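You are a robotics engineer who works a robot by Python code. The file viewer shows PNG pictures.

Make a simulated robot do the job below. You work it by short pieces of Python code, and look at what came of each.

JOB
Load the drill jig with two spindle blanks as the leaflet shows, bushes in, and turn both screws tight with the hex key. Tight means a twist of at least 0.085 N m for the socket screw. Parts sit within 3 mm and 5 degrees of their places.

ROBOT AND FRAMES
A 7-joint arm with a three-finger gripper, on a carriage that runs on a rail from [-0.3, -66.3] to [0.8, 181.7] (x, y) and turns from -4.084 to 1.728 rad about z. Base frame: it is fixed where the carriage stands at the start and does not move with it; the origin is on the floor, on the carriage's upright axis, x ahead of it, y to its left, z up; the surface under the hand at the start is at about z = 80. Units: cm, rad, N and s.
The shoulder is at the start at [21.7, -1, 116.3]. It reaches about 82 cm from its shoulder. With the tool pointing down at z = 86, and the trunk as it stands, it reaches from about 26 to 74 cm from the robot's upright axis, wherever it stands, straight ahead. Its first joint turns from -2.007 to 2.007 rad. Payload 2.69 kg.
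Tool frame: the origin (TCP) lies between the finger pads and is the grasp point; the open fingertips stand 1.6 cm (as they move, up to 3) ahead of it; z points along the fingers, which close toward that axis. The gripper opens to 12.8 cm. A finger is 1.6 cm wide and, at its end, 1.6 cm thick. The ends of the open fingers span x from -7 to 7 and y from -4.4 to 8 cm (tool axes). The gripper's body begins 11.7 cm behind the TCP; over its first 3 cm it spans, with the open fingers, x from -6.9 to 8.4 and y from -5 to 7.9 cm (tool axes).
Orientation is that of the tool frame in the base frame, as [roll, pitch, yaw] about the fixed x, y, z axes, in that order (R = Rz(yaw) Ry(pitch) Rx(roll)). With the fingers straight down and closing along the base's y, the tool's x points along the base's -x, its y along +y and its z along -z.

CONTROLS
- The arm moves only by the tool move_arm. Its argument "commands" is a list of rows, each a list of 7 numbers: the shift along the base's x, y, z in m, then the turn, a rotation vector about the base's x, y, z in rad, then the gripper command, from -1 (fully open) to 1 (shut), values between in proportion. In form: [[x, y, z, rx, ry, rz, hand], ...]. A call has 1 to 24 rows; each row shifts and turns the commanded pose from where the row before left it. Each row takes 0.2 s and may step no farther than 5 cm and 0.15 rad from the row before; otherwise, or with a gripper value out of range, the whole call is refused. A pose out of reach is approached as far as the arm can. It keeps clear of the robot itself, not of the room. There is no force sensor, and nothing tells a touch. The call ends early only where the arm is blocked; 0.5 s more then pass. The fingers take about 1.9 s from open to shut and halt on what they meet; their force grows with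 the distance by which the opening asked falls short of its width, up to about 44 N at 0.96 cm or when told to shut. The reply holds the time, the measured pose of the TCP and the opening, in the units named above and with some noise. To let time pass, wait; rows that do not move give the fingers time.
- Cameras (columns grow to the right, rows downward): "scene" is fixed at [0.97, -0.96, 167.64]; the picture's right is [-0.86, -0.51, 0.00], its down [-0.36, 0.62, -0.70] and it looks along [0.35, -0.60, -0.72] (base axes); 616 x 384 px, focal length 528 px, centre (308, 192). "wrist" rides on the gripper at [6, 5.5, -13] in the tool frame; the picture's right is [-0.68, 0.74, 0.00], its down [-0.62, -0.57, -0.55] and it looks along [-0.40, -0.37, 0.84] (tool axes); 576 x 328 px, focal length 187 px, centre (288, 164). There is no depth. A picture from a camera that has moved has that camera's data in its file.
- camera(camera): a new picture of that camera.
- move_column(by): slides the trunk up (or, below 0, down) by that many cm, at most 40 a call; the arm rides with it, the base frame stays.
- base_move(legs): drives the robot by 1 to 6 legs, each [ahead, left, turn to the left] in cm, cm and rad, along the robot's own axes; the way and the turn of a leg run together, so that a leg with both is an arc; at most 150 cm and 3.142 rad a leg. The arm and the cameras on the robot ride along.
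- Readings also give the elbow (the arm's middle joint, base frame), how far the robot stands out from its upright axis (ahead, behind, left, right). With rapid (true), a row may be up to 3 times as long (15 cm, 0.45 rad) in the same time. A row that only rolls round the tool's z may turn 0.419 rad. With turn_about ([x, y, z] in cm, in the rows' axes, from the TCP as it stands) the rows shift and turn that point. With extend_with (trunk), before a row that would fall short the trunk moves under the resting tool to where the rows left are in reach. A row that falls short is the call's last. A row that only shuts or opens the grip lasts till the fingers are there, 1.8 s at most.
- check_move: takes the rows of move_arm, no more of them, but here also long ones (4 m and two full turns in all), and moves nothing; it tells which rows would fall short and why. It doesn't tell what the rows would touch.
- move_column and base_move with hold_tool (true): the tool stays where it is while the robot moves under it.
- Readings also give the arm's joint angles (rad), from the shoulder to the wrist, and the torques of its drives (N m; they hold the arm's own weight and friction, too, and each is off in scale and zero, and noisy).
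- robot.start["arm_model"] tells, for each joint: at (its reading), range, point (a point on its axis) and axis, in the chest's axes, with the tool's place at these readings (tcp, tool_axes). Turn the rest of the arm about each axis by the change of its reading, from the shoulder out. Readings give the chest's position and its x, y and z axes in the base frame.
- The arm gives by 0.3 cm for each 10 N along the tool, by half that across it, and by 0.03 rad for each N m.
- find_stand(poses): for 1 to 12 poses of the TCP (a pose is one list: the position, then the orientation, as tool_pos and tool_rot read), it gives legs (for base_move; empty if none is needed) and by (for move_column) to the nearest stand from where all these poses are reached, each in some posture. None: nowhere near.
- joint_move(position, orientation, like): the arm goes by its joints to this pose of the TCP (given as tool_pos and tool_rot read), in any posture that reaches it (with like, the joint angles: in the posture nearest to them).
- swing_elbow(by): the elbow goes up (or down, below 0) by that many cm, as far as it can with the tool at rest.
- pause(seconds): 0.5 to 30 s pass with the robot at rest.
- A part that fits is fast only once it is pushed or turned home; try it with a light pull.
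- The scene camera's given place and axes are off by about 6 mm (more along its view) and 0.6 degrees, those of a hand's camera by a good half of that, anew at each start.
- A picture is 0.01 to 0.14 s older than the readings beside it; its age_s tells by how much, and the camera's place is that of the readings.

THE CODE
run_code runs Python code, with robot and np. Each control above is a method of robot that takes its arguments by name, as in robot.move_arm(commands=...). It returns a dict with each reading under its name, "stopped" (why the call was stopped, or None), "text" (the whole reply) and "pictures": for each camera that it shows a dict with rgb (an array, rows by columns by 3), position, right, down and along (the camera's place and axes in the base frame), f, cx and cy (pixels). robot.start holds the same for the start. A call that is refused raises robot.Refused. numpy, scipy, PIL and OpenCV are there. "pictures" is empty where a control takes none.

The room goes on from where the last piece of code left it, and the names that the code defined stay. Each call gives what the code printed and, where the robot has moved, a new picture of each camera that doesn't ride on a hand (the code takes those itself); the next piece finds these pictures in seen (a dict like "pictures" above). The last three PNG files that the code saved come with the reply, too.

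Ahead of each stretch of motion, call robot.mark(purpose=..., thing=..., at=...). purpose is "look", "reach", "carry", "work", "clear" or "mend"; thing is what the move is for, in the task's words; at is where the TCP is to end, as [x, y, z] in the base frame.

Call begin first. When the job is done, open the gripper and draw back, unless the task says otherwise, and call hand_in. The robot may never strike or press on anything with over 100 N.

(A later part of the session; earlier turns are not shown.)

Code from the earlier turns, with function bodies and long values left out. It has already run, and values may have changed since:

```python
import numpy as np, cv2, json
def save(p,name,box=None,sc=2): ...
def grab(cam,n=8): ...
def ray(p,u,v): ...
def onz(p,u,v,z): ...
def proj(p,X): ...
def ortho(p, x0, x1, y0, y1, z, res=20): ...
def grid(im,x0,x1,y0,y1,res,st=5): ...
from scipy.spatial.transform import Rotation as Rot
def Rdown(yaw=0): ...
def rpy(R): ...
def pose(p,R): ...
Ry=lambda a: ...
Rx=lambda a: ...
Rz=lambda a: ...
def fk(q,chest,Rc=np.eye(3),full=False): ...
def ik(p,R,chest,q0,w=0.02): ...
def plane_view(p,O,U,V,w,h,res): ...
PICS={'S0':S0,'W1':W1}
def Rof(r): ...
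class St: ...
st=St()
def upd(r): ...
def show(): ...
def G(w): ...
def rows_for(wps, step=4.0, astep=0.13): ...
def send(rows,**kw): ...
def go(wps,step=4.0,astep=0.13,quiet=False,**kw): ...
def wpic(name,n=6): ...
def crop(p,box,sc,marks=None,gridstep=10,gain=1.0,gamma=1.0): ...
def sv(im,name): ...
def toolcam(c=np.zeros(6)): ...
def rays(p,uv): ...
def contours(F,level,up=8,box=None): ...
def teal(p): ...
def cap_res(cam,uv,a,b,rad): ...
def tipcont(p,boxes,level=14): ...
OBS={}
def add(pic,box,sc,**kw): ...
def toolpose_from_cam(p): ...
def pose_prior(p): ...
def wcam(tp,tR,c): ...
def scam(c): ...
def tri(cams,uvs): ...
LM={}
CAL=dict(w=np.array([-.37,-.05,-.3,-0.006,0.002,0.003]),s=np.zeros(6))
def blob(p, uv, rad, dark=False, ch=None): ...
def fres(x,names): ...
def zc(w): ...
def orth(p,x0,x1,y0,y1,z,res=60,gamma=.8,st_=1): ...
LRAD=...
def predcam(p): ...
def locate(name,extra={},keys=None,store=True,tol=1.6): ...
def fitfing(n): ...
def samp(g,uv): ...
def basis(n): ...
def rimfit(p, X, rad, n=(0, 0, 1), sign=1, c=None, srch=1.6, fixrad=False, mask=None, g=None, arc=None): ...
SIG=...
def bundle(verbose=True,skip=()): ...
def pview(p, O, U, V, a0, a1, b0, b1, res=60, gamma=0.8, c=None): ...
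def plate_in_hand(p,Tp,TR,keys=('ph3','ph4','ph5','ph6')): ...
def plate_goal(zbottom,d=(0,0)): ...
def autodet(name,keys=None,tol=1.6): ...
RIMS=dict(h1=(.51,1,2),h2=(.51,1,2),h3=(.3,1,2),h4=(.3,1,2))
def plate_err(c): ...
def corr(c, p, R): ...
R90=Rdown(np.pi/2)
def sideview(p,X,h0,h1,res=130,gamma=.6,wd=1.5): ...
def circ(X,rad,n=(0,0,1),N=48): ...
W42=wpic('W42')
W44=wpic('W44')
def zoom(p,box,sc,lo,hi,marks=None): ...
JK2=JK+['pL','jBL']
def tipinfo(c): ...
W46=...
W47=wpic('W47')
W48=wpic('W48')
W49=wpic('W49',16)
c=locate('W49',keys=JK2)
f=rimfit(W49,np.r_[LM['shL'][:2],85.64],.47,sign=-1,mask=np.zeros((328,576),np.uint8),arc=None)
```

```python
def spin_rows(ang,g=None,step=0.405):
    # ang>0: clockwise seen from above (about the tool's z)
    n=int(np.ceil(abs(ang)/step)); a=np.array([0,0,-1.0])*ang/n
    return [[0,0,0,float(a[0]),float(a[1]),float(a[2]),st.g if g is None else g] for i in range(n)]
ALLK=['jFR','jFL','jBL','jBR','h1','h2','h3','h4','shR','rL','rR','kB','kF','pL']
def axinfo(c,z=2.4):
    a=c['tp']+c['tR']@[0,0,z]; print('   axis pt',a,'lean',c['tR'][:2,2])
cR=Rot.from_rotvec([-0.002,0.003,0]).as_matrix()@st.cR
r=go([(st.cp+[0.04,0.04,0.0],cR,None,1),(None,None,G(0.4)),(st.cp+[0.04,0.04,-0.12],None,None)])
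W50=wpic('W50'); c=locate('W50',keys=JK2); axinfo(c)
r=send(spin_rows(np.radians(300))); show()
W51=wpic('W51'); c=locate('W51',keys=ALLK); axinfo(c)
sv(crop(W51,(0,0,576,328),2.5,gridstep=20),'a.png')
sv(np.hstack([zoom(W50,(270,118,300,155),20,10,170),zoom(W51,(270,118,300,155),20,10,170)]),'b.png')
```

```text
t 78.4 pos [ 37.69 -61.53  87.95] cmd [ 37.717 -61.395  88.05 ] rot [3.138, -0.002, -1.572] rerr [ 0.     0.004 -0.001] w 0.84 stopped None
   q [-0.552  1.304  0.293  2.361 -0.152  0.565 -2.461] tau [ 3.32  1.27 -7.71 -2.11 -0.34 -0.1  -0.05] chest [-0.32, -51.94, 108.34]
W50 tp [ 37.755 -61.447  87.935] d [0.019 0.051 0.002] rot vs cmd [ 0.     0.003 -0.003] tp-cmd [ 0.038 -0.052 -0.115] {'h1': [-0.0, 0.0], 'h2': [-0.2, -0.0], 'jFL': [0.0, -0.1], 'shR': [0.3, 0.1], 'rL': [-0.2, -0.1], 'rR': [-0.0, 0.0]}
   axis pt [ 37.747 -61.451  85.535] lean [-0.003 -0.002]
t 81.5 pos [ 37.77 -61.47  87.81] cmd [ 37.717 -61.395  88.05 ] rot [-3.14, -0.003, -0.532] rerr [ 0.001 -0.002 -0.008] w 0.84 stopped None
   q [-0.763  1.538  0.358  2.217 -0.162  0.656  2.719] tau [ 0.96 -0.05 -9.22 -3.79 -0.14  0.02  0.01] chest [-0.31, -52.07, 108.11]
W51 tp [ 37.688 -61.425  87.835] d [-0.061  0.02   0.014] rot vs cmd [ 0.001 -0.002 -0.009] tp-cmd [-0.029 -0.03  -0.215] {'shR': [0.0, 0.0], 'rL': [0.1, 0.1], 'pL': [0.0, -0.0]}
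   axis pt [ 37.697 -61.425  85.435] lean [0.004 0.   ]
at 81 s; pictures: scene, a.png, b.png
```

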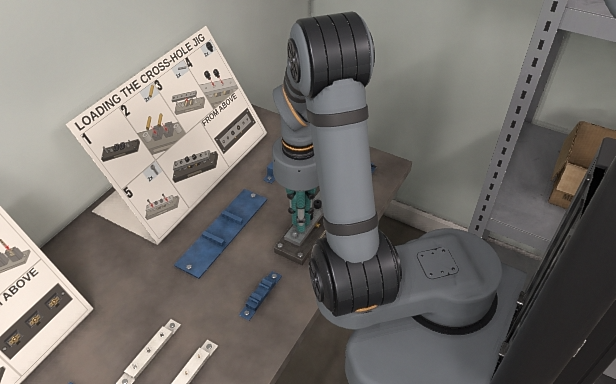

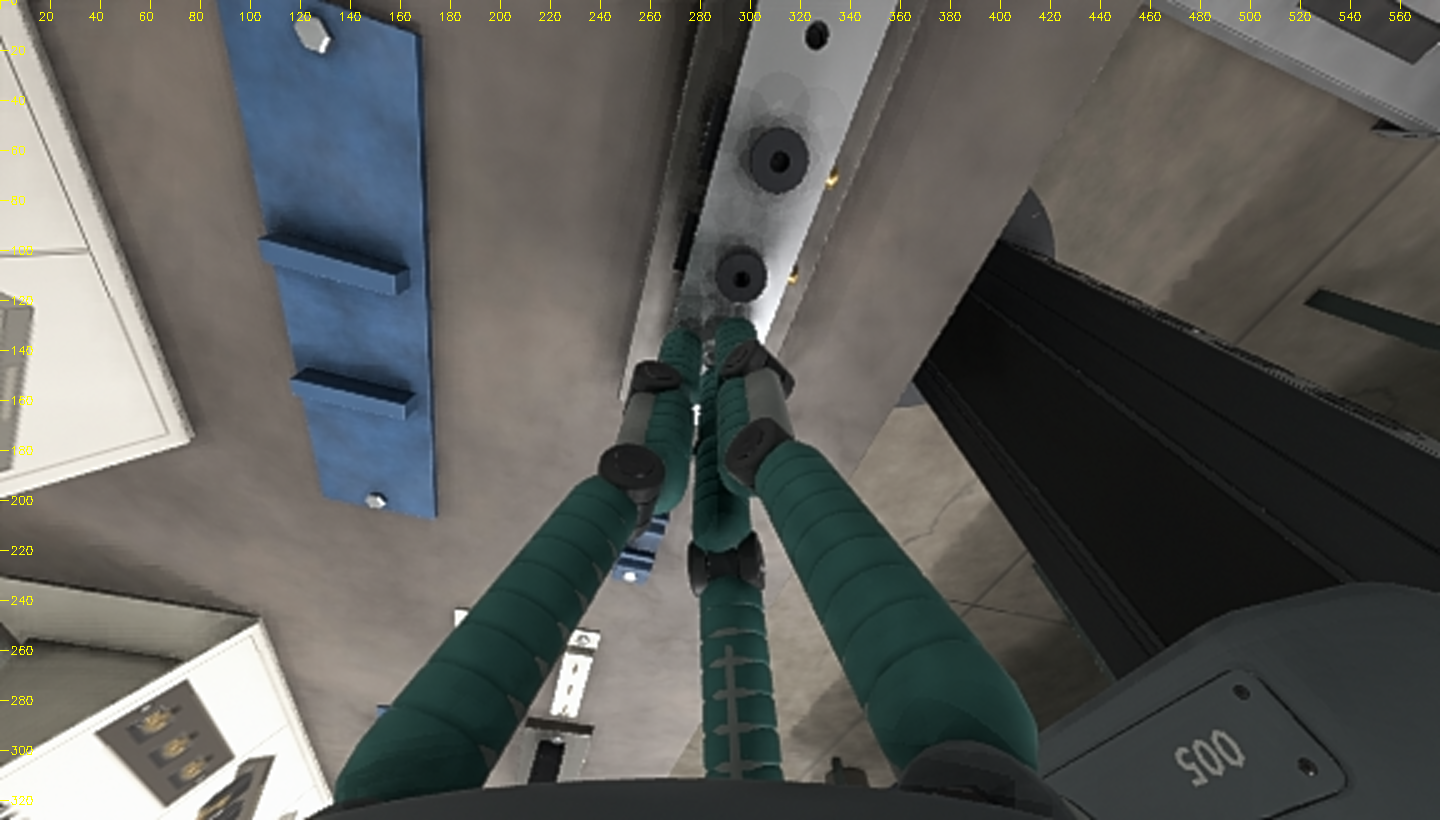

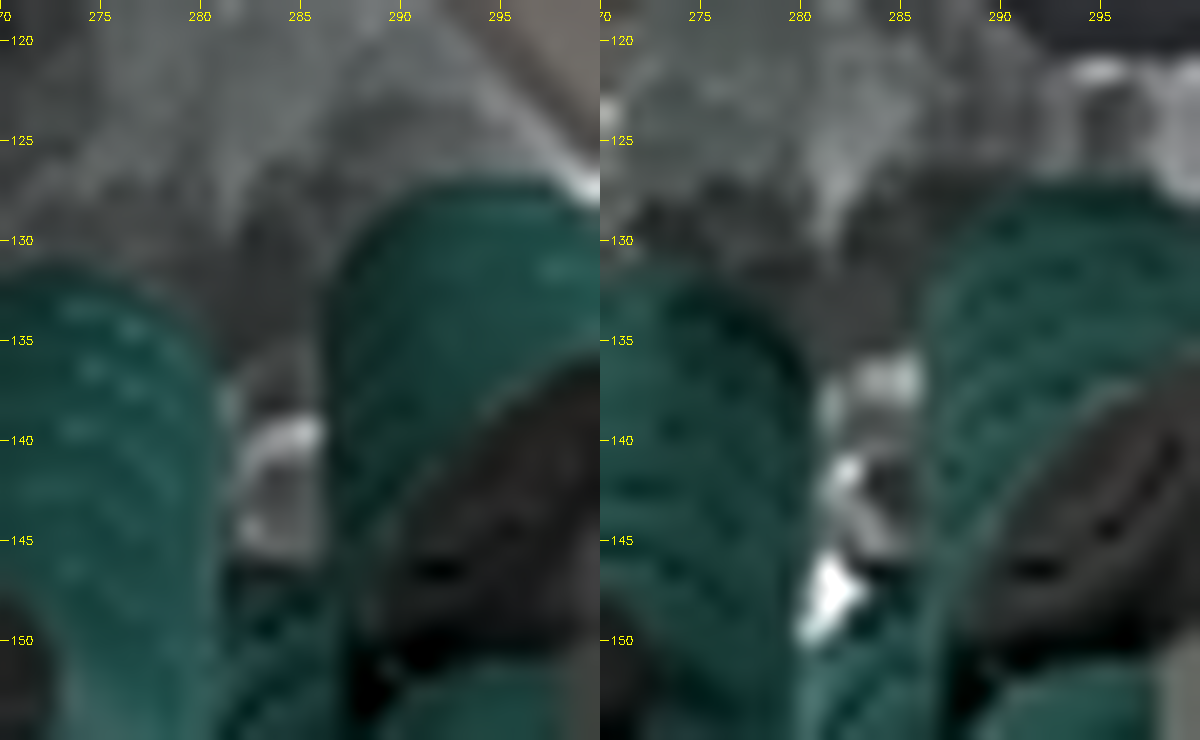

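```python
LM['boL']=np.r_[LM['bhL'][:2],85.75]; LM['boR']=np.r_[LM['bhR'][:2],85.75]
RIMS['boL']=(.275,1,None);RIMS['boR']=(.275,1,None);SIG['boL']=SIG['boR']=.15; LRAD['pR']=.46
ALLK+=['boL','boR','pR']
def row(d=(0,0,0),rv=(0,0,0),g=None): return [float(x)/100 for x in d]+[float(x) for x in rv]+[st.g if g is None else g]
go_open=G(1.45)
rows=[row(g=go_open),row((0,0,0.85),g=go_open)]+spin_rows(-np.radians(300),go_open)+[row((0,0,-0.6),g=go_open),row((0,0,-0.22),g=go_open)]
r=send(rows); show()
W52=wpic('W52',12); c=locate('W52',keys=ALLK); axinfo(c)
for n in PICS:
    if n[0]=='W' and int(n[1:])>=33 and n not in('W34','W35','W36'):
        ks=['boR']+(['boL'] if int(n[1:])>=40 else [])
        for k,v in autodet(n,ks).items(): OBS[(n,k)]=v
locate('W51',keys=ALLK)
bundle(False); print({k:LM[k] for k in('boL','boR','shR','postL','postR','h1')})
for n in('W48','W49','W50','W51','W52'): print(n,PICS[n]['cam']['tp'])
c=W52['cam']
sv(np.hstack([zoom(W49,(270,118,300,155),20,10,170),zoom(W52,(270,118,300,155),20,10,170,[(proj(c,circ(np.r_[LM['shL'][:2],85.56],.5)),(255,0,0),'l')])]),'a.png')
```

```text
t 85.4 pos [ 37.77 -61.43  87.85] cmd [ 37.717 -61.395  88.08 ] rot [3.141, 0.001, -1.569] rerr [0.003 0.001 0.002] w 1.45 stopped None
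   q [-0.489  1.232  0.265  2.405 -0.136  0.546 -2.463] tau [ 0.62  0.5  -8.3  -2.97 -0.05 -0.07  0.08] chest [-0.27, -52.05, 108.21]
W52 tp [ 37.736 -61.395  87.9  ] d [-0.024 -0.007  0.065] rot vs cmd [ 0.002 -0.001  0.002] tp-cmd [ 0.019 -0.    -0.18 ] {'jFL': [-0.1, -0.1], 'h1': [-0.1, -0.0], 'h2': [-0.1, -0.0], 'shR': [0.1, -0.0], 'boL': [-0.2, 0.0], 'boR': [0.6, 0.0], 'pR': [0.0, 0.1]}
   axis pt [ 37.738 -61.395  85.5  ] lean [0.001 0.   ]
W51 tp [ 37.692 -61.414  87.834] d [-0.057  0.031  0.012] rot vs cmd [ 0.001 -0.002 -0.008] tp-cmd [-0.025 -0.019 -0.216] {'shR': [0.2, -0.1], 'rL': [0.1, 0.1], 'pL': [-0.0, -0.1], 'boL': [-0.3, -0.4], 'boR': [0.1, 0.3], 'pR': [-0.1, 0.2]}
wrist [-0.223  0.142 -0.426] [ 0.9 -1.9  1.3] +- [0.022 0.025 0.073 0.001 0.001 0.001] 
scene [-0.002 -0.124 -0.331 -0.    -0.008 -0.012] axis res [-0.085 -0.004]
W50 d [ 0.009  0.052  0.018 -0.    -0.    -0.001] rms 0.07 []
W51 d [-0.05  -0.005  0.012  0.     0.     0.001] rms 0.17 []
W52 d [-0.024 -0.027  0.06  -0.    -0.    -0.   ] rms 0.05 []
{'boL': array([ 37.663, -64.688,  85.765]), 'boR': array([ 37.697, -68.334,  85.77 ]), 'shR': array([ 37.67 , -71.514,  84.562]), 'postL': array([ 37.695, -61.491,  83.607]), 'postR': array([ 37.648, -71.526,  83.543]), 'h1': array([ 53.658, -76.84 ,  82.522])}
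W48 [ 37.731 -61.454  87.965]
W49 [ 37.646 -61.518  87.943]
W50 [ 37.745 -61.445  87.951]
W51 [ 37.699 -61.45   87.834]
W52 [ 37.735 -61.415  87.896]
at 85 s; pictures: scene, a.png
```

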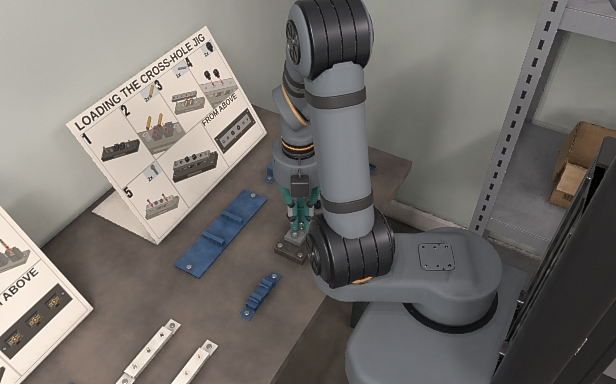

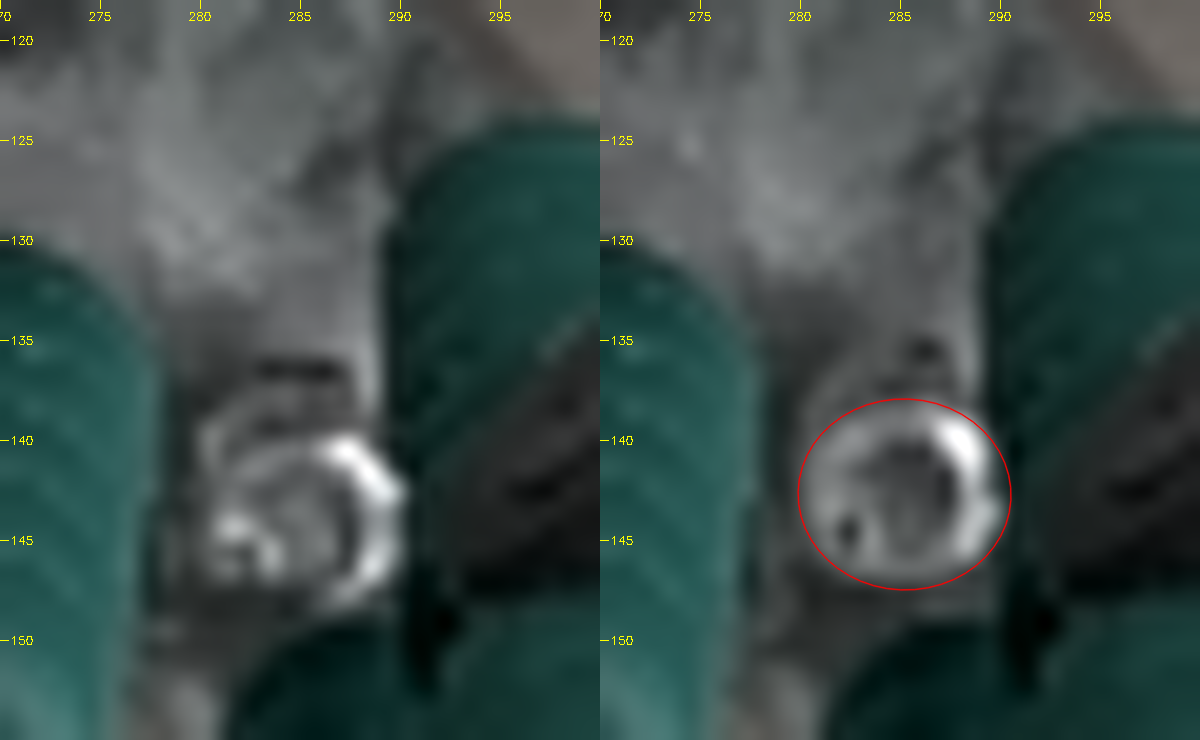

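```python
NP=[52]
def nxt():
    NP[0]+=1; return 'W%d'%NP[0]
import io,contextlib
def qloc(n,keys=None):
    with contextlib.redirect_stdout(io.StringIO()): c=locate(n,keys=keys or ALLK)
    return c
def hand_stroke(ang=300,wq=0.35,d=(0,0,0),back=True,lower=0.85):
    g=G(wq)
    r=send([row(d,g=g),row(g=g)]); n0=nxt();wpic(n0);c0=qloc(n0); w0=st.w; t0=st.tau.copy()
    r=send(spin_rows(np.radians(ang))); n1=nxt();wpic(n1);c1=qloc(n1)
    print(n0,n1,'w',w0,st.w,'tp',c0['tp'],c1['tp'],'dz %.3f'%(c1['tp'][2]-c0['tp'][2]),'z-cmd %.2f'%(c1['tp'][2]-st.cp[2]),'yaw lag %.4f'%Rot.from_matrix(c1['tR']@st.cR.T).as_rotvec()[2],'\n   tau',t0,st.tau,'q',st.q[[0,1,6]],r['stopped'])
    if back:
        rows=[row(g=go_open),row((0,0,0.85),g=go_open)]+spin_rows(-np.radians(ang),go_open)+[row((0,0,-0.6),g=go_open),row((0,0,0.6-lower),g=go_open)]
        r=send(rows); n2=nxt();wpic(n2,12);c2=qloc(n2); print(n2,'tp',c2['tp'],'cmd',st.cp,'lean',c2['tR'][:2,2]); return PICS[n2]
pa=hand_stroke(d=(-0.02,-0.04,-0.02))
pb=hand_stroke()
sv(np.hstack([zoom(p,(275,128,297,153),20,10,170,[(proj(p['cam'],circ(np.r_[LM['shL'][:2],z],.5)),(255,0,0),'l')]) for p,z in((W52,85.55),(pa,85.467),(pb,85.383))]),'a.png')
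```

```text
W53 W54 w 0.86 0.86 tp [ 37.743 -61.454  87.896] [ 37.694 -61.443  87.795] dz -0.100 z-cmd -0.26 yaw lag -0.0050 
   tau [ 1.98  0.63 -8.08 -3.49 -0.34 -0.21  0.02] [ 2.43  1.39 -9.36 -3.72 -0.6  -0.01  0.09] q [-0.766  1.541  2.723] None
W55 tp [ 37.749 -61.498  87.822] cmd [ 37.697 -61.435  88.06 ] lean [-0.002 -0.   ]
W56 W57 w 0.83 0.83 tp [ 37.751 -61.46   87.806] [ 37.7   -61.463  87.744] dz -0.062 z-cmd -0.32 yaw lag -0.0018 
   tau [ 1.97  0.33 -8.12 -3.86 -0.12 -0.14 -0.09] [  1.75  -0.23 -11.04  -5.24  -0.04  -0.07  -0.1 ] q [-0.733  1.508  2.712] None
W58 tp [ 37.735 -61.493  87.862] cmd [ 37.697 -61.435  88.06 ] lean [0.001 0.003]
at 103 s; pictures: scene, a.png
```

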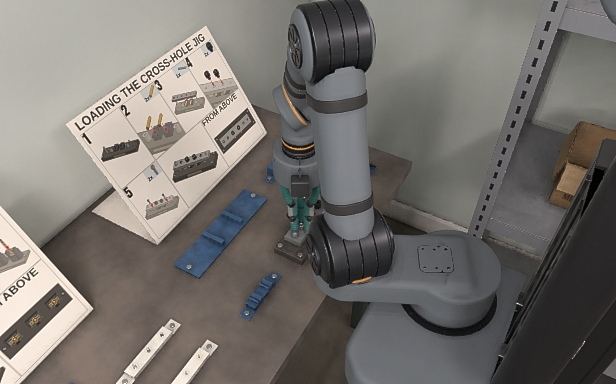

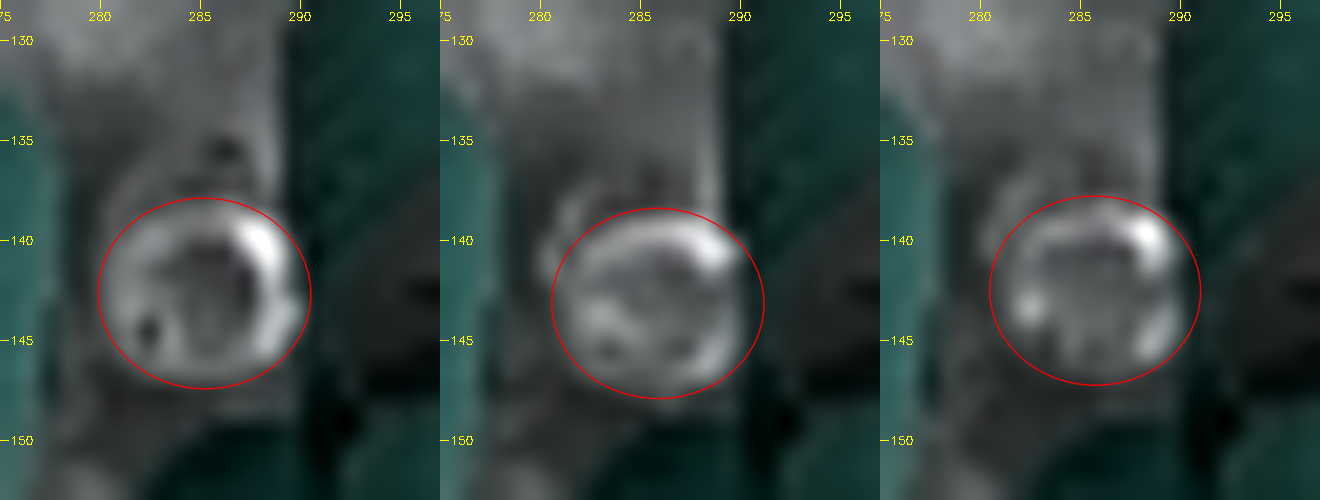

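```python
pc_=hand_stroke(d=(-0.02,0.02,0),wq=0.4,lower=0.83)
hand_stroke(ang=240,wq=0.4,back=False)
sv(np.hstack([zoom(p,(275,128,297,153),20,10,170,[(proj(p['cam'],circ(np.r_[LM['shL'][:2],z],.5)),(255,0,0),'l')]) for p,z in((pb,85.383),(pc_,85.30))]),'a.png')
```

```text
W59 W60 w 0.83 0.83 tp [ 37.75  -61.462  87.835] [ 37.685 -61.452  87.755] dz -0.080 z-cmd -0.30 yaw lag -0.0048 
   tau [ 1.51  0.44 -7.74 -3.9  -0.13 -0.17 -0.02] [ 2.57  0.41 -9.74 -4.17 -0.44 -0.02  0.03] q [-0.768  1.545  2.712] None
W61 tp [ 37.669 -61.459  87.927] cmd [ 37.677 -61.415  88.08 ] lean [-0.001  0.004]
W62 W63 w 0.84 0.84 tp [ 37.744 -61.463  87.887] [ 37.661 -61.475  87.803] dz -0.084 z-cmd -0.28 yaw lag -0.0039 
   tau [ 1.69  0.48 -7.41 -2.45 -0.23  0.15  0.01] [ 2.47  1.25 -9.14 -3.93 -0.18 -0.02 -0.09] q [-0.695  1.464  1.679] None
at 115 s; pictures: scene, a.png
```

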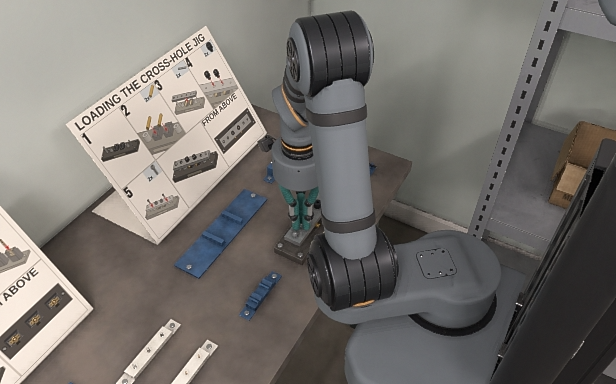

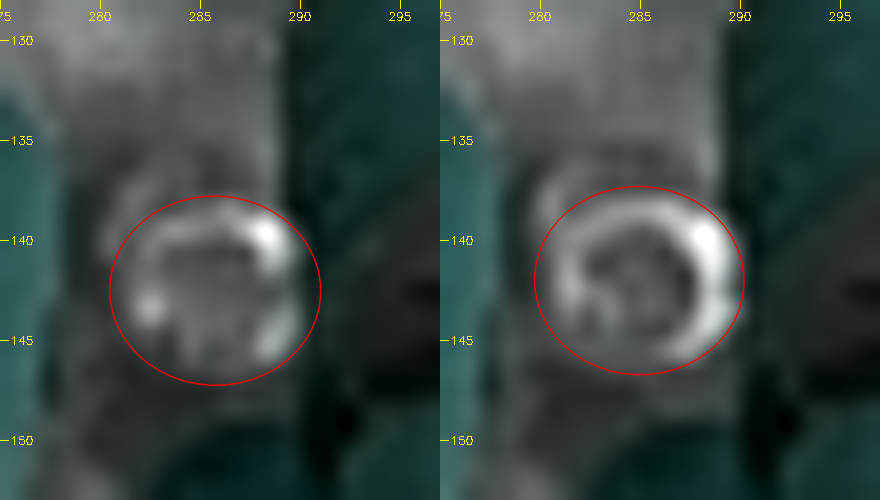

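```python
robot.mark(purpose='clear',thing='first screw',at=[38.5,-63,90.5])
s2=LM['scr2']; Rm30=Rdown(np.radians(-30)); y0=np.radians(-150)
r=send([row(g=go_open),row((0,0,1.2),g=go_open)])
robot.mark(purpose='reach',thing='second screw',at=[49.8,-89.55,84.85])
r=go([((38.7,-63,90.6),Rdown(y0+0.28),G(2.2)),((48.5,-86.5,90),Rdown(np.radians(-30)-0.28),None),((s2[0],s2[1],87.6),Rm30,None)],step=4,astep=0.145)
n=nxt(); Wk1=wpic(n,12); c=locate(n,keys=ALLK)
f=rimfit(Wk1,s2,.47,sign=-1); print('head',f,s2)
sv(crop(Wk1,(0,0,576,328),2.5,gridstep=20),'a.png')
```

```text
t 119.5 pos [ 49.83 -89.52  87.44] cmd [ 49.79  -89.516  87.6  ] rot [3.141, -0.001, 2.62] rerr [0.001 0.001 0.002] w 2.17 stopped None
   q [ 0.218  0.648  0.812  1.346 -0.316  1.155 -0.661] tau [  1.6   -0.17 -13.71  -5.5   -0.1    0.05  -0.08] chest [-0.32, -51.92, 108.1]
W64 tp [ 49.812 -89.558  87.475] d [ 0.045 -0.01   0.017] rot vs cmd [0.001 0.    0.002] tp-cmd [ 0.022 -0.042 -0.125] {'h2': [0.1, 0.0], 'h3': [0.0, -0.2], 'h4': [0.1, -0.1], 'kB': [-0.1, 0.4], 'kF': [0.0, -0.0]}
head (array([ 49.679, -89.427,  82.602]), np.float64(0.45452661197830163), np.float64(0.23524198883472225), np.float64(0.9166666666666666)) [ 49.79  -89.516  82.602]
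at 119 s; pictures: scene, a.png
```

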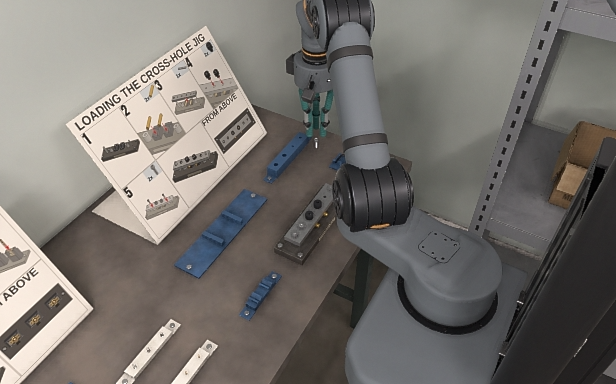

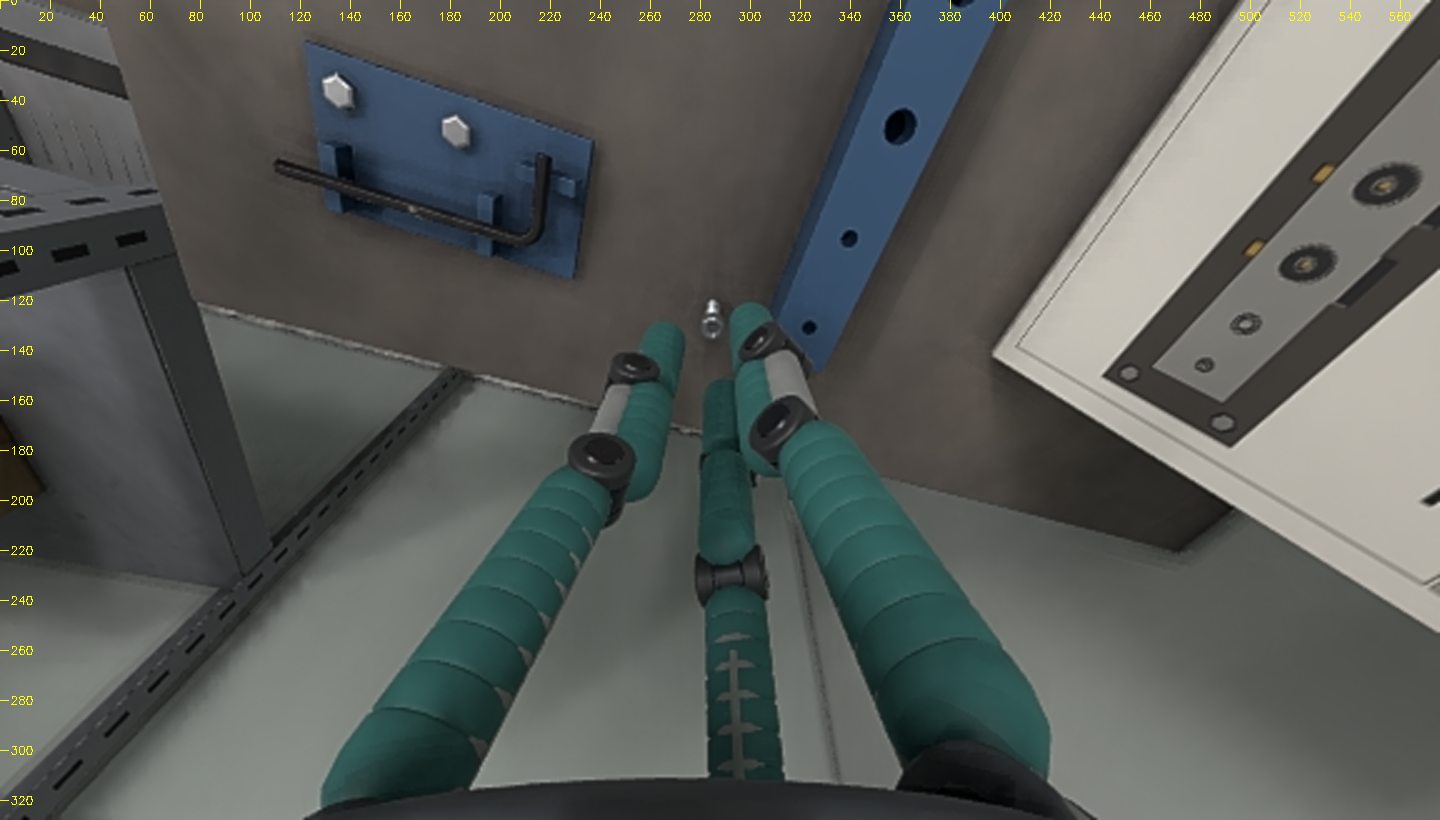

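```python
OBS[('W64','scr2')]=proj(Wk1['cam'],f[0]); OBS.pop(('W7','scr2'),None)
OBS[('W29','scr2')]=np.array([84.5,127.5])/2.5
s2=np.array([49.675,-89.41,82.64])
tg=np.array([s2[0],s2[1],84.88]); cp,cR=corr(Wk1['cam'],tg,Rm30)
r=go([(cp+[-0.02,0,0.9],None,None,1),(cp+[-0.02,0,0],None,None,2)])
n=nxt(); Wk2=wpic(n,12); c=locate(n,keys=ALLK); tc=toolcam(CAL['w'])
f=rimfit(Wk2,[0,0,c['tp'][2]-s2[2]],.47,sign=-1,c=tc); print('head in tool',f)
sv(crop(Wk2,(255,115,315,175),16,[(proj(tc,circ([0,0,c['tp'][2]-s2[2]],.5)),(0,255,0),'l')],gamma=.7),'b.png')
sv(np.vstack([orth(Wk1,32,45,-91,-83,81.7,85,.6),orth(Wk2,32,45,-91,-83,81.7,85,.6)]).transpose(1,0,2)[::-1].copy() if False else np.hstack([orth(Wk1,32,45,-91,-83,81.7,85,.6),orth(Wk2,32,45,-91,-83,81.7,85,.6)]),'a.png')
```

```text
t 120.4 pos [ 49.58 -89.59  84.74] cmd [ 49.633 -89.368  85.005] rot [3.141, -0.002, 2.618] rerr [0.002 0.001 0.   ] w 2.17 stopped None
   q [ 0.201  0.672  0.857  1.372 -0.288  1.07  -0.639] tau [  0.8    0.8  -14.37  -4.66   0.02  -0.07   0.06] chest [-0.31, -51.95, 108.1]
W65 tp [ 49.689 -89.497  84.857] d [ 0.079 -0.032  0.074] rot vs cmd [0.001 0.002 0.   ] tp-cmd [ 0.056 -0.13  -0.148] {'h2': [0.1, -0.0], 'h3': [-0.0, -0.1], 'h4': [0.1, -0.0], 'kB': [-0.2, 0.4], 'kF': [0.1, 0.0]}
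head in tool (array([0.004, 0.08 , 2.217]), np.float64(0.48836602599707074), np.float64(0.3779265911601702), np.float64(0.7291666666666666))
at 120 s; pictures: scene, b.png, a.png
```

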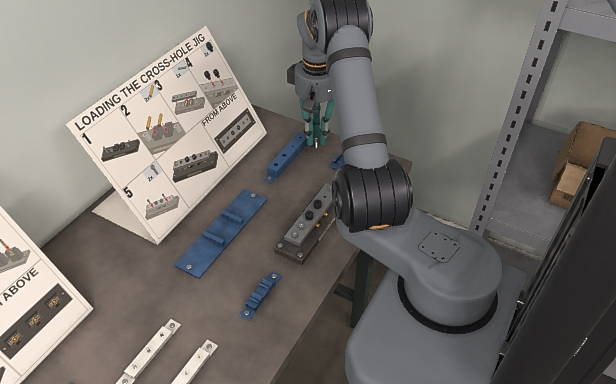

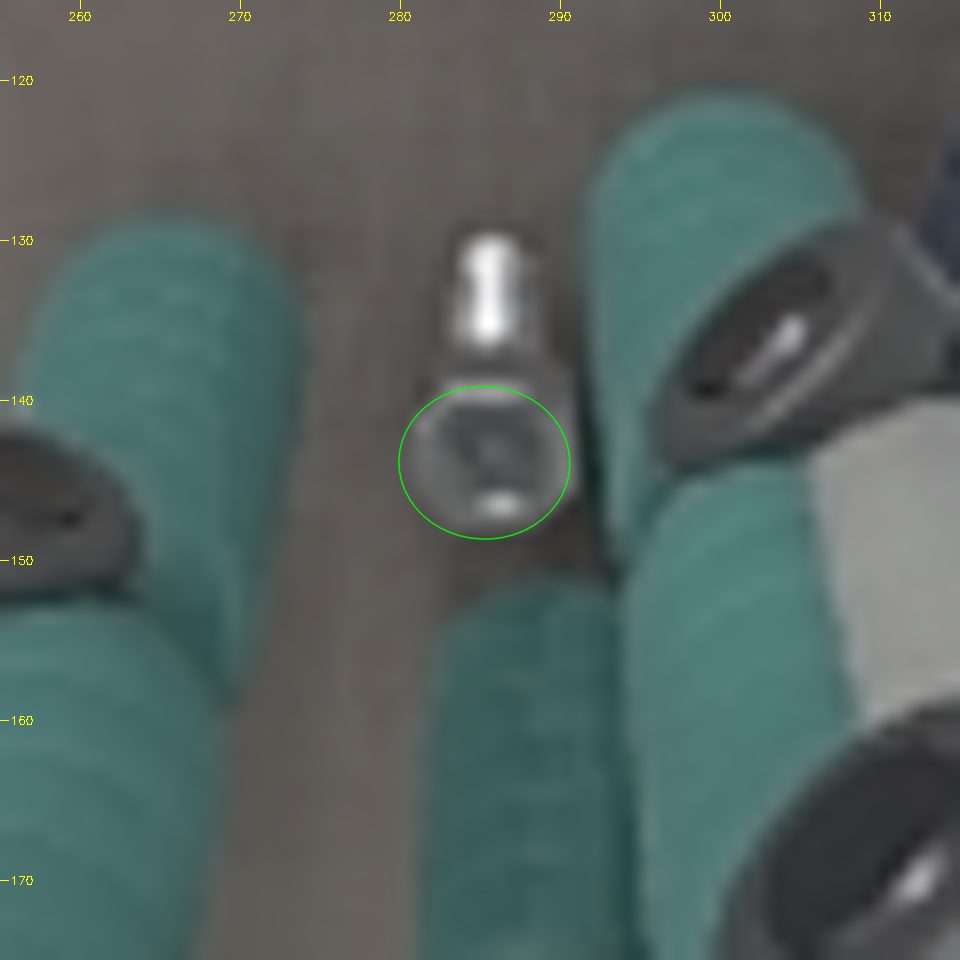

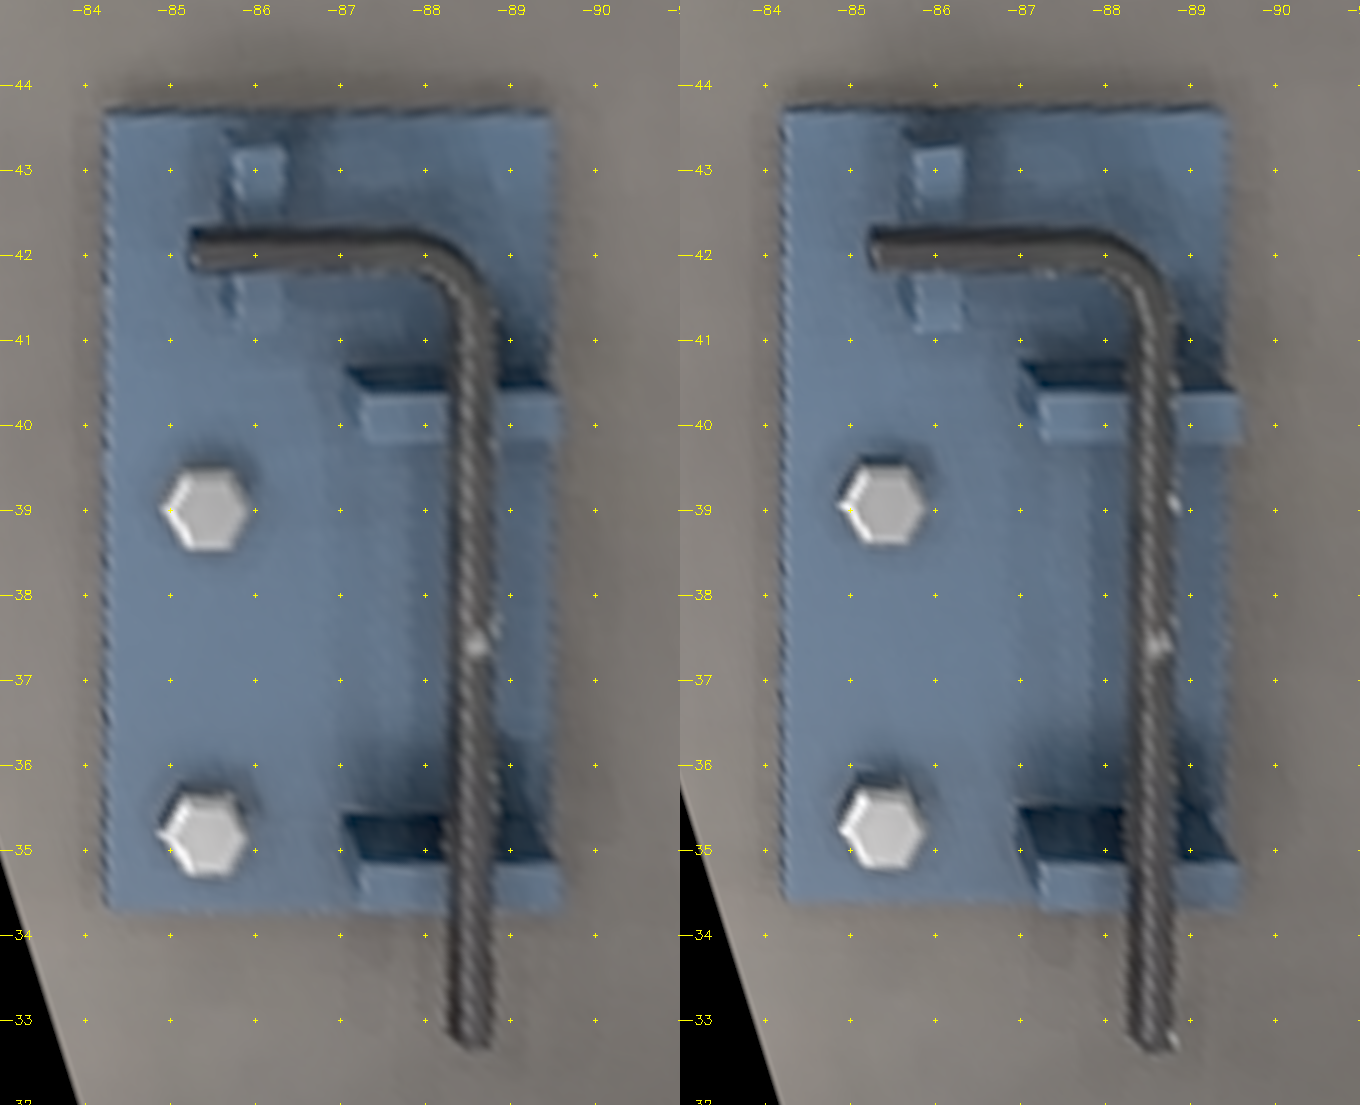

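```python
r=go([(st.cp+[0.02,0.06,0.03],None,G(1.5)),(None,None,G(0.4)),(None,None,None)])
n=nxt(); Wk3=wpic(n); c=locate(n,keys=ALLK); zs=c['tp'][2]-s2[2]; print(zs)
robot.mark(purpose='carry',thing='second screw',at=[37.66,-71.5,87.95])
LM['shRc']=np.array([37.66,-71.515,84.565])
off=np.array([0.0,0.04,0.18]); tg=np.r_[LM['shRc'][:2],89.93]
Rc=Rot.from_rotvec([0.0,-0.001,0]).as_matrix()@R90
wps=[(st.cp+[0,0,0.6],None,None,2),((49.0,-88.5,89),Rdown(np.radians(-14)),None),((47,-85.5,91.2),Rdown(np.radians(10)),None),((38.6,-72.3,91.3),Rdown(np.radians(82)),None),(tg+off+[0,0,.7],Rc,None),(tg+off,None,None,2)]
r=go(wps,step=3.8,astep=0.145)
n=nxt(); Wr1=wpic(n,12); c=locate(n,keys=[k for k in ALLK if k!='shR']); tipinfo(c)
sv(np.hstack([zoom(W44,(270,118,300,155),20,10,170),zoom(Wr1,(270,118,300,155),20,10,170,[(proj(c,circ(LM['shRc'],.32)),(255,0,0),'l'),(proj(tc,circ([0,0,zs],.5)),(0,255,0),'l'),(proj(tc,circ([0,0,zs+2.45],.3)),(0,255,0),'l')])]),'b.png')
sv(crop(Wr1,(0,0,576,328),2.5,gridstep=20),'a.png')
```

```text
t 121.8 pos [ 49.56 -89.58  84.74] cmd [ 49.653 -89.308  85.035] rot [3.141, -0.002, 2.618] rerr [0.002 0.001 0.   ] w 0.97 stopped None
   q [ 0.199  0.672  0.857  1.372 -0.288  1.068 -0.639] tau [  1.35   0.06 -13.89  -5.3   -0.04  -0.05  -0.05] chest [-0.32, -51.94, 108.1]
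W66 tp [ 49.677 -89.484  84.864] d [ 0.086 -0.028  0.075] rot vs cmd [0.001 0.002 0.   ] tp-cmd [ 0.024 -0.176 -0.171] {'h2': [0.2, -0.1], 'h3': [-0.1, -0.1], 'h4': [0.0, 0.0], 'kB': [-0.2, 0.4], 'kF': [0.1, 0.0]}
2.2237678948238084
t 126.0 pos [ 37.66 -71.47  89.96] cmd [ 37.66  -71.475  90.11 ] rot [3.141, 0.005, -1.575] rerr [ 0.005  0.002 -0.004] w 0.97 stopped None
   q [ 0.113  0.709  0.194  2.396 -0.161  0.644 -2.562] tau [ 1.03 -0.08 -7.52 -3.57 -0.12  0.    0.  ] chest [-0.27, -51.91, 108.42]
W67 tp [ 37.672 -71.482  89.871] d [-0.056  0.022 -0.101] rot vs cmd [ 0.004  0.001 -0.004] tp-cmd [ 0.012 -0.007 -0.239] {'jFR': [-0.2, 0.0], 'jFL': [0.0, 0.0], 'jBR': [0.7, 0.3], 'h1': [0.1, -0.0], 'h2': [-0.0, 0.0], 'h3': [0.0, 0.0], 'h4': [0.0, 0.1], 'rL': [-0.1, -0.1], 'rR': [0.1, -0.1], 'kB': [0.1, -0.8], 'pL': [0.0, 0.0], 'boL': [-0.4, -0.0]}
   head top z 87.65 tip [ 37.67  -71.463  85.047] rot [ 0.004  0.    -0.004]
at 126 s; pictures: scene, b.png, a.png
```

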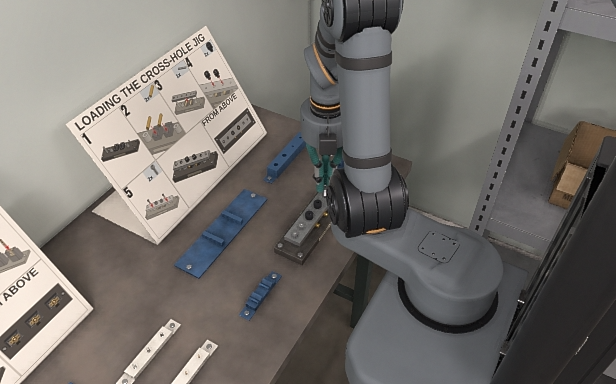

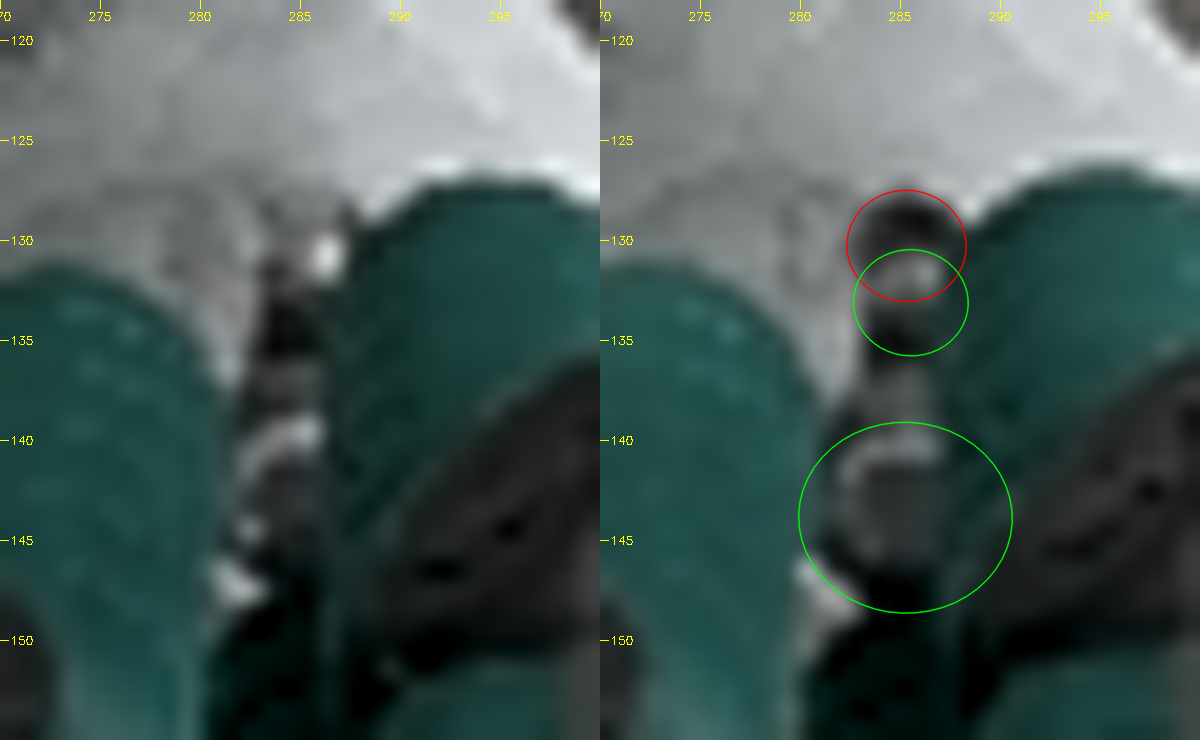

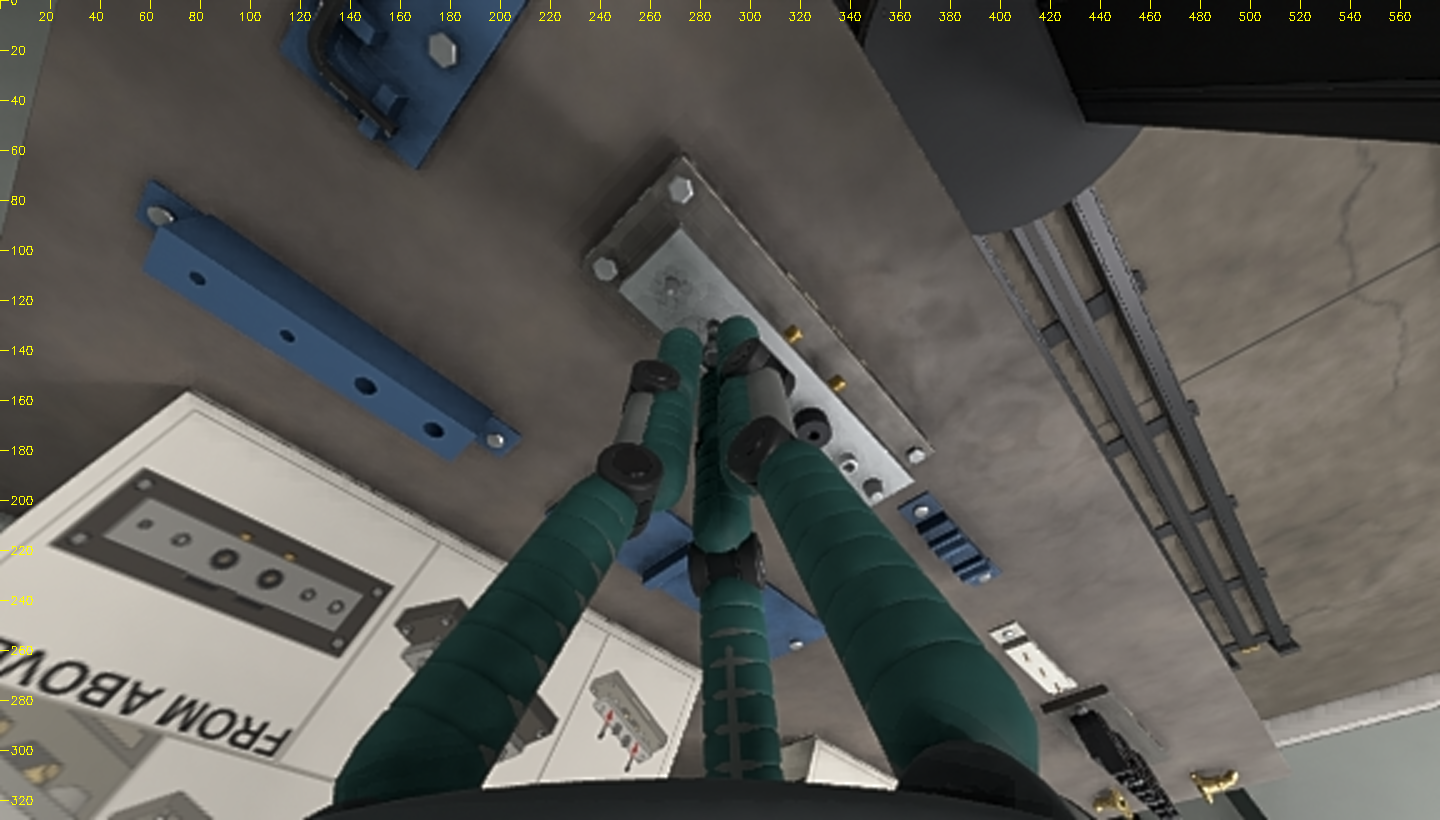

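```python
OBS.pop(('W67','jBR'),None)
RK=['jFR','jFL','h1','h2','h3','h4','rL','rR','kB','kF','pL','boL','boR','pR','jBL']
cR=Rot.from_rotvec([-0.003,0,0]).as_matrix()@st.cR
r=go([(st.cp+[-0.03,-0.04,-0.2],cR,None,1),(st.cp+[-0.03,-0.04,-0.95],None,None,3)])
n=nxt(); Wr2=wpic(n); c=qloc(n,RK); tipinfo(c); print(c['tp']-st.cp)
if c['tp'][2]-st.cp[2]<-0.13:
    r=go([(st.cp+[0,0,-1.12],None,None,5)])
    n=nxt(); Wr3=wpic(n); c=qloc(n,RK); tipinfo(c); print(c['tp'],c['tp']-st.cp)
    sv(np.hstack([zoom(Wr2,(270,118,300,155),20,10,170),zoom(Wr3,(270,118,300,155),20,10,170)]),'a.png')
```

```text
t 127.1 pos [ 37.59 -71.6   88.98] cmd [ 37.63  -71.515  89.16 ] rot [-3.138, -0.004, -1.574] rerr [-0.001 -0.003 -0.003] w 0.97 stopped None
   q [ 0.108  0.717  0.216  2.419 -0.148  0.581 -2.546] tau [ 1.13  0.25 -7.54 -2.72  0.   -0.08  0.04] chest [-0.26, -51.9, 108.42]
   head top z 86.79 tip [ 37.634 -71.559  84.186] rot [-0.003 -0.003 -0.005]
[-0.012 -0.03  -0.15 ]
t 128.5 pos [ 37.63 -71.44  87.82] cmd [ 37.63  -71.515  88.04 ] rot [-3.14, -0.002, -1.574] rerr [ 0.001 -0.001 -0.003] w 0.92 stopped None
   q [ 0.103  0.723  0.257  2.433 -0.131  0.518 -2.532] tau [ 2.9   0.66 -8.   -3.5  -0.21 -0.31 -0.02] chest [-0.25, -52.03, 108.38]
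   head top z 85.60 tip [ 37.709 -71.457  82.999] rot [-0.003 -0.003 -0.003]
[ 37.695 -71.445  87.823] [ 0.065  0.07  -0.217]
at 128 s; pictures: scene, a.png
```

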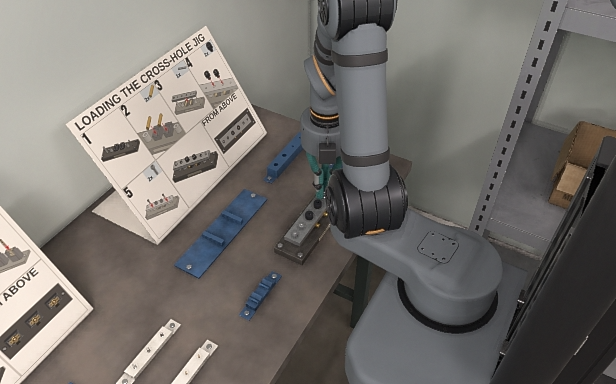

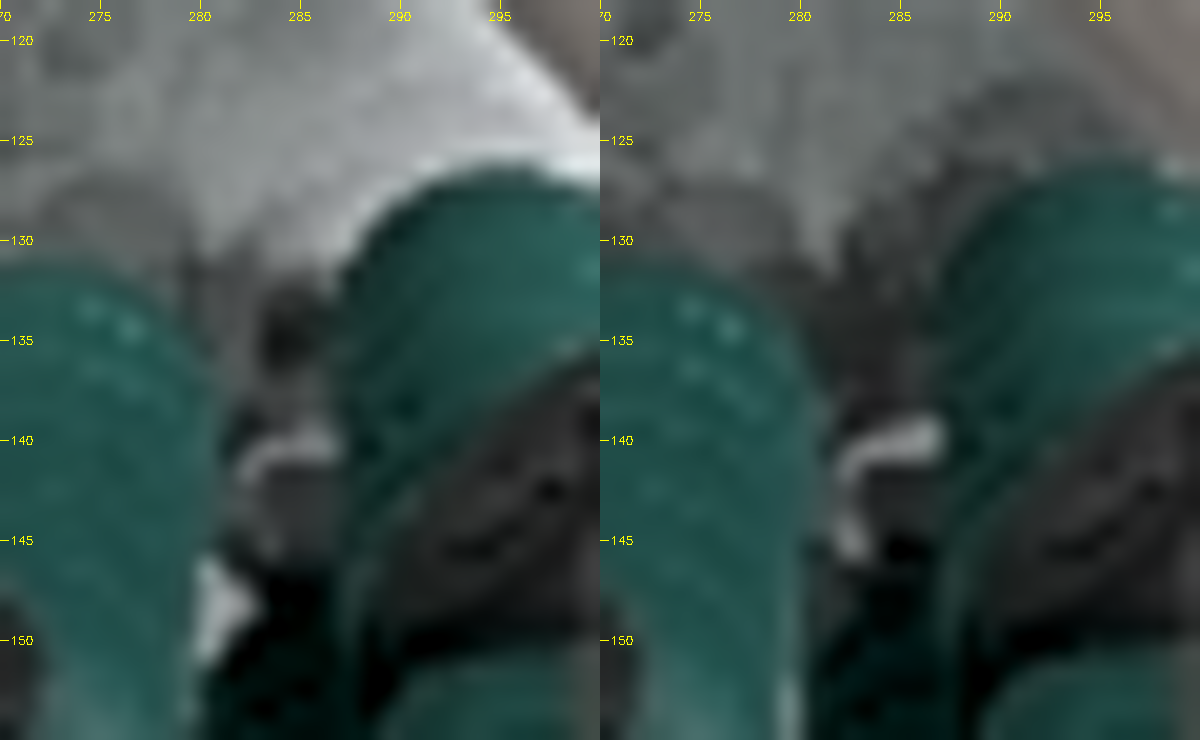

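```python
robot.mark(purpose='work',thing='second screw',at=[37.68,-71.48,87.8])
r=go([(st.cp+[0.04,0.06,-0.1],None,None,1)])
n=nxt(); p=wpic(n); c=qloc(n,RK); tipinfo(c); print(c['tp'],c['tp']-st.cp)
```

```text
t 128.8 pos [ 37.63 -71.44  87.82] cmd [ 37.67  -71.455  87.94 ] rot [-3.138, -0.002, -1.574] rerr [ 0.001 -0.003 -0.003] w 0.92 stopped None
   q [ 0.103  0.723  0.258  2.433 -0.127  0.517 -2.532] tau [ 0.96  0.48 -7.37 -2.9  -0.16 -0.14  0.05] chest [-0.29, -52.04, 108.38]
   head top z 85.59 tip [ 37.717 -71.45   82.989] rot [-0.002 -0.004 -0.004]
[ 37.696 -71.439  87.813] [ 0.026  0.016 -0.127]
at 129 s; pictures: scene
```

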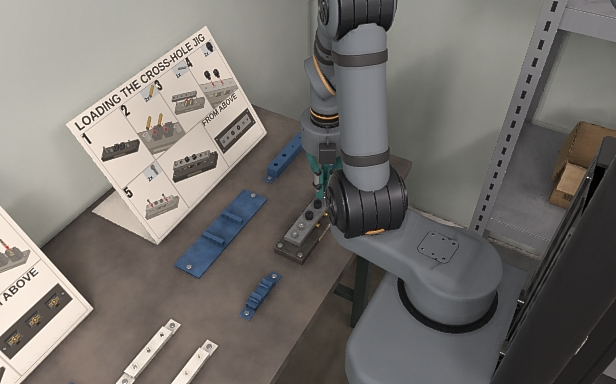

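```python
ALLK=RK+['jBR']; ALLK.remove('jBR')
r=send(spin_rows(np.radians(300))); n1=nxt();wpic(n1);c1=qloc(n1); print(c1['tp'],c1['tp']-st.cp,st.tau,st.w,r['stopped'])
rows=[row(g=go_open),row((0,0,0.95),g=go_open)]+spin_rows(-np.radians(300),go_open)+[row((0,0,-0.6),g=go_open),row((0,0,-0.22),g=go_open)]
r=send(rows); n2=nxt();p1=wpic(n2,12);c2=qloc(n2); print(n2,'tp',c2['tp'],'cmd',st.cp,'lean',c2['tR'][:2,2])
p2=hand_stroke(wq=0.45)
p3=hand_stroke(wq=0.45)
sv(np.hstack([zoom(p,(275,128,297,153),20,10,170,[(proj(p['cam'],circ(np.r_[LM['shRc'][:2],z],.5)),(255,0,0),'l')]) for p,z in((p1,85.51),(p2,85.425),(p3,85.34))]),'a.png')
```

```text
[ 37.635 -71.445  87.73 ] [-0.035  0.01  -0.21 ] [  1.46  -0.13 -10.02  -4.25  -0.07  -0.08   0.  ] 0.92 None
W72 tp [ 37.715 -71.492  87.929] cmd [ 37.67  -71.455  88.07 ] lean [-0.001 -0.006]
W73 W74 w 0.85 0.85 tp [ 37.693 -71.435  87.874] [ 37.656 -71.459  87.789] dz -0.085 z-cmd -0.28 yaw lag -0.0026 
   tau [ 2.37  0.1  -7.94 -4.85 -0.14 -0.52 -0.01] [  1.61  -0.45 -12.04  -5.21  -0.06  -0.09  -0.05] q [-0.407  1.377  2.503] None
W75 tp [ 37.749 -71.501  87.978] cmd [ 37.67  -71.455  88.07 ] lean [ 0.002 -0.006]
W76 W77 w 0.84 0.84 tp [ 37.693 -71.44   87.942] [ 37.683 -71.452  87.887] dz -0.055 z-cmd -0.18 yaw lag -0.0007 
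   tau [ 1.77  0.11 -8.09 -4.53 -0.26 -0.33  0.07] [  1.87  -0.08 -11.31  -4.55  -0.05  -0.2   -0.06] q [-0.4    1.363  2.52 ] None
W78 tp [ 37.725 -71.493  87.943] cmd [ 37.67  -71.455  88.07 ] lean [ 0.002 -0.005]
at 154 s; pictures: scene, a.png
```

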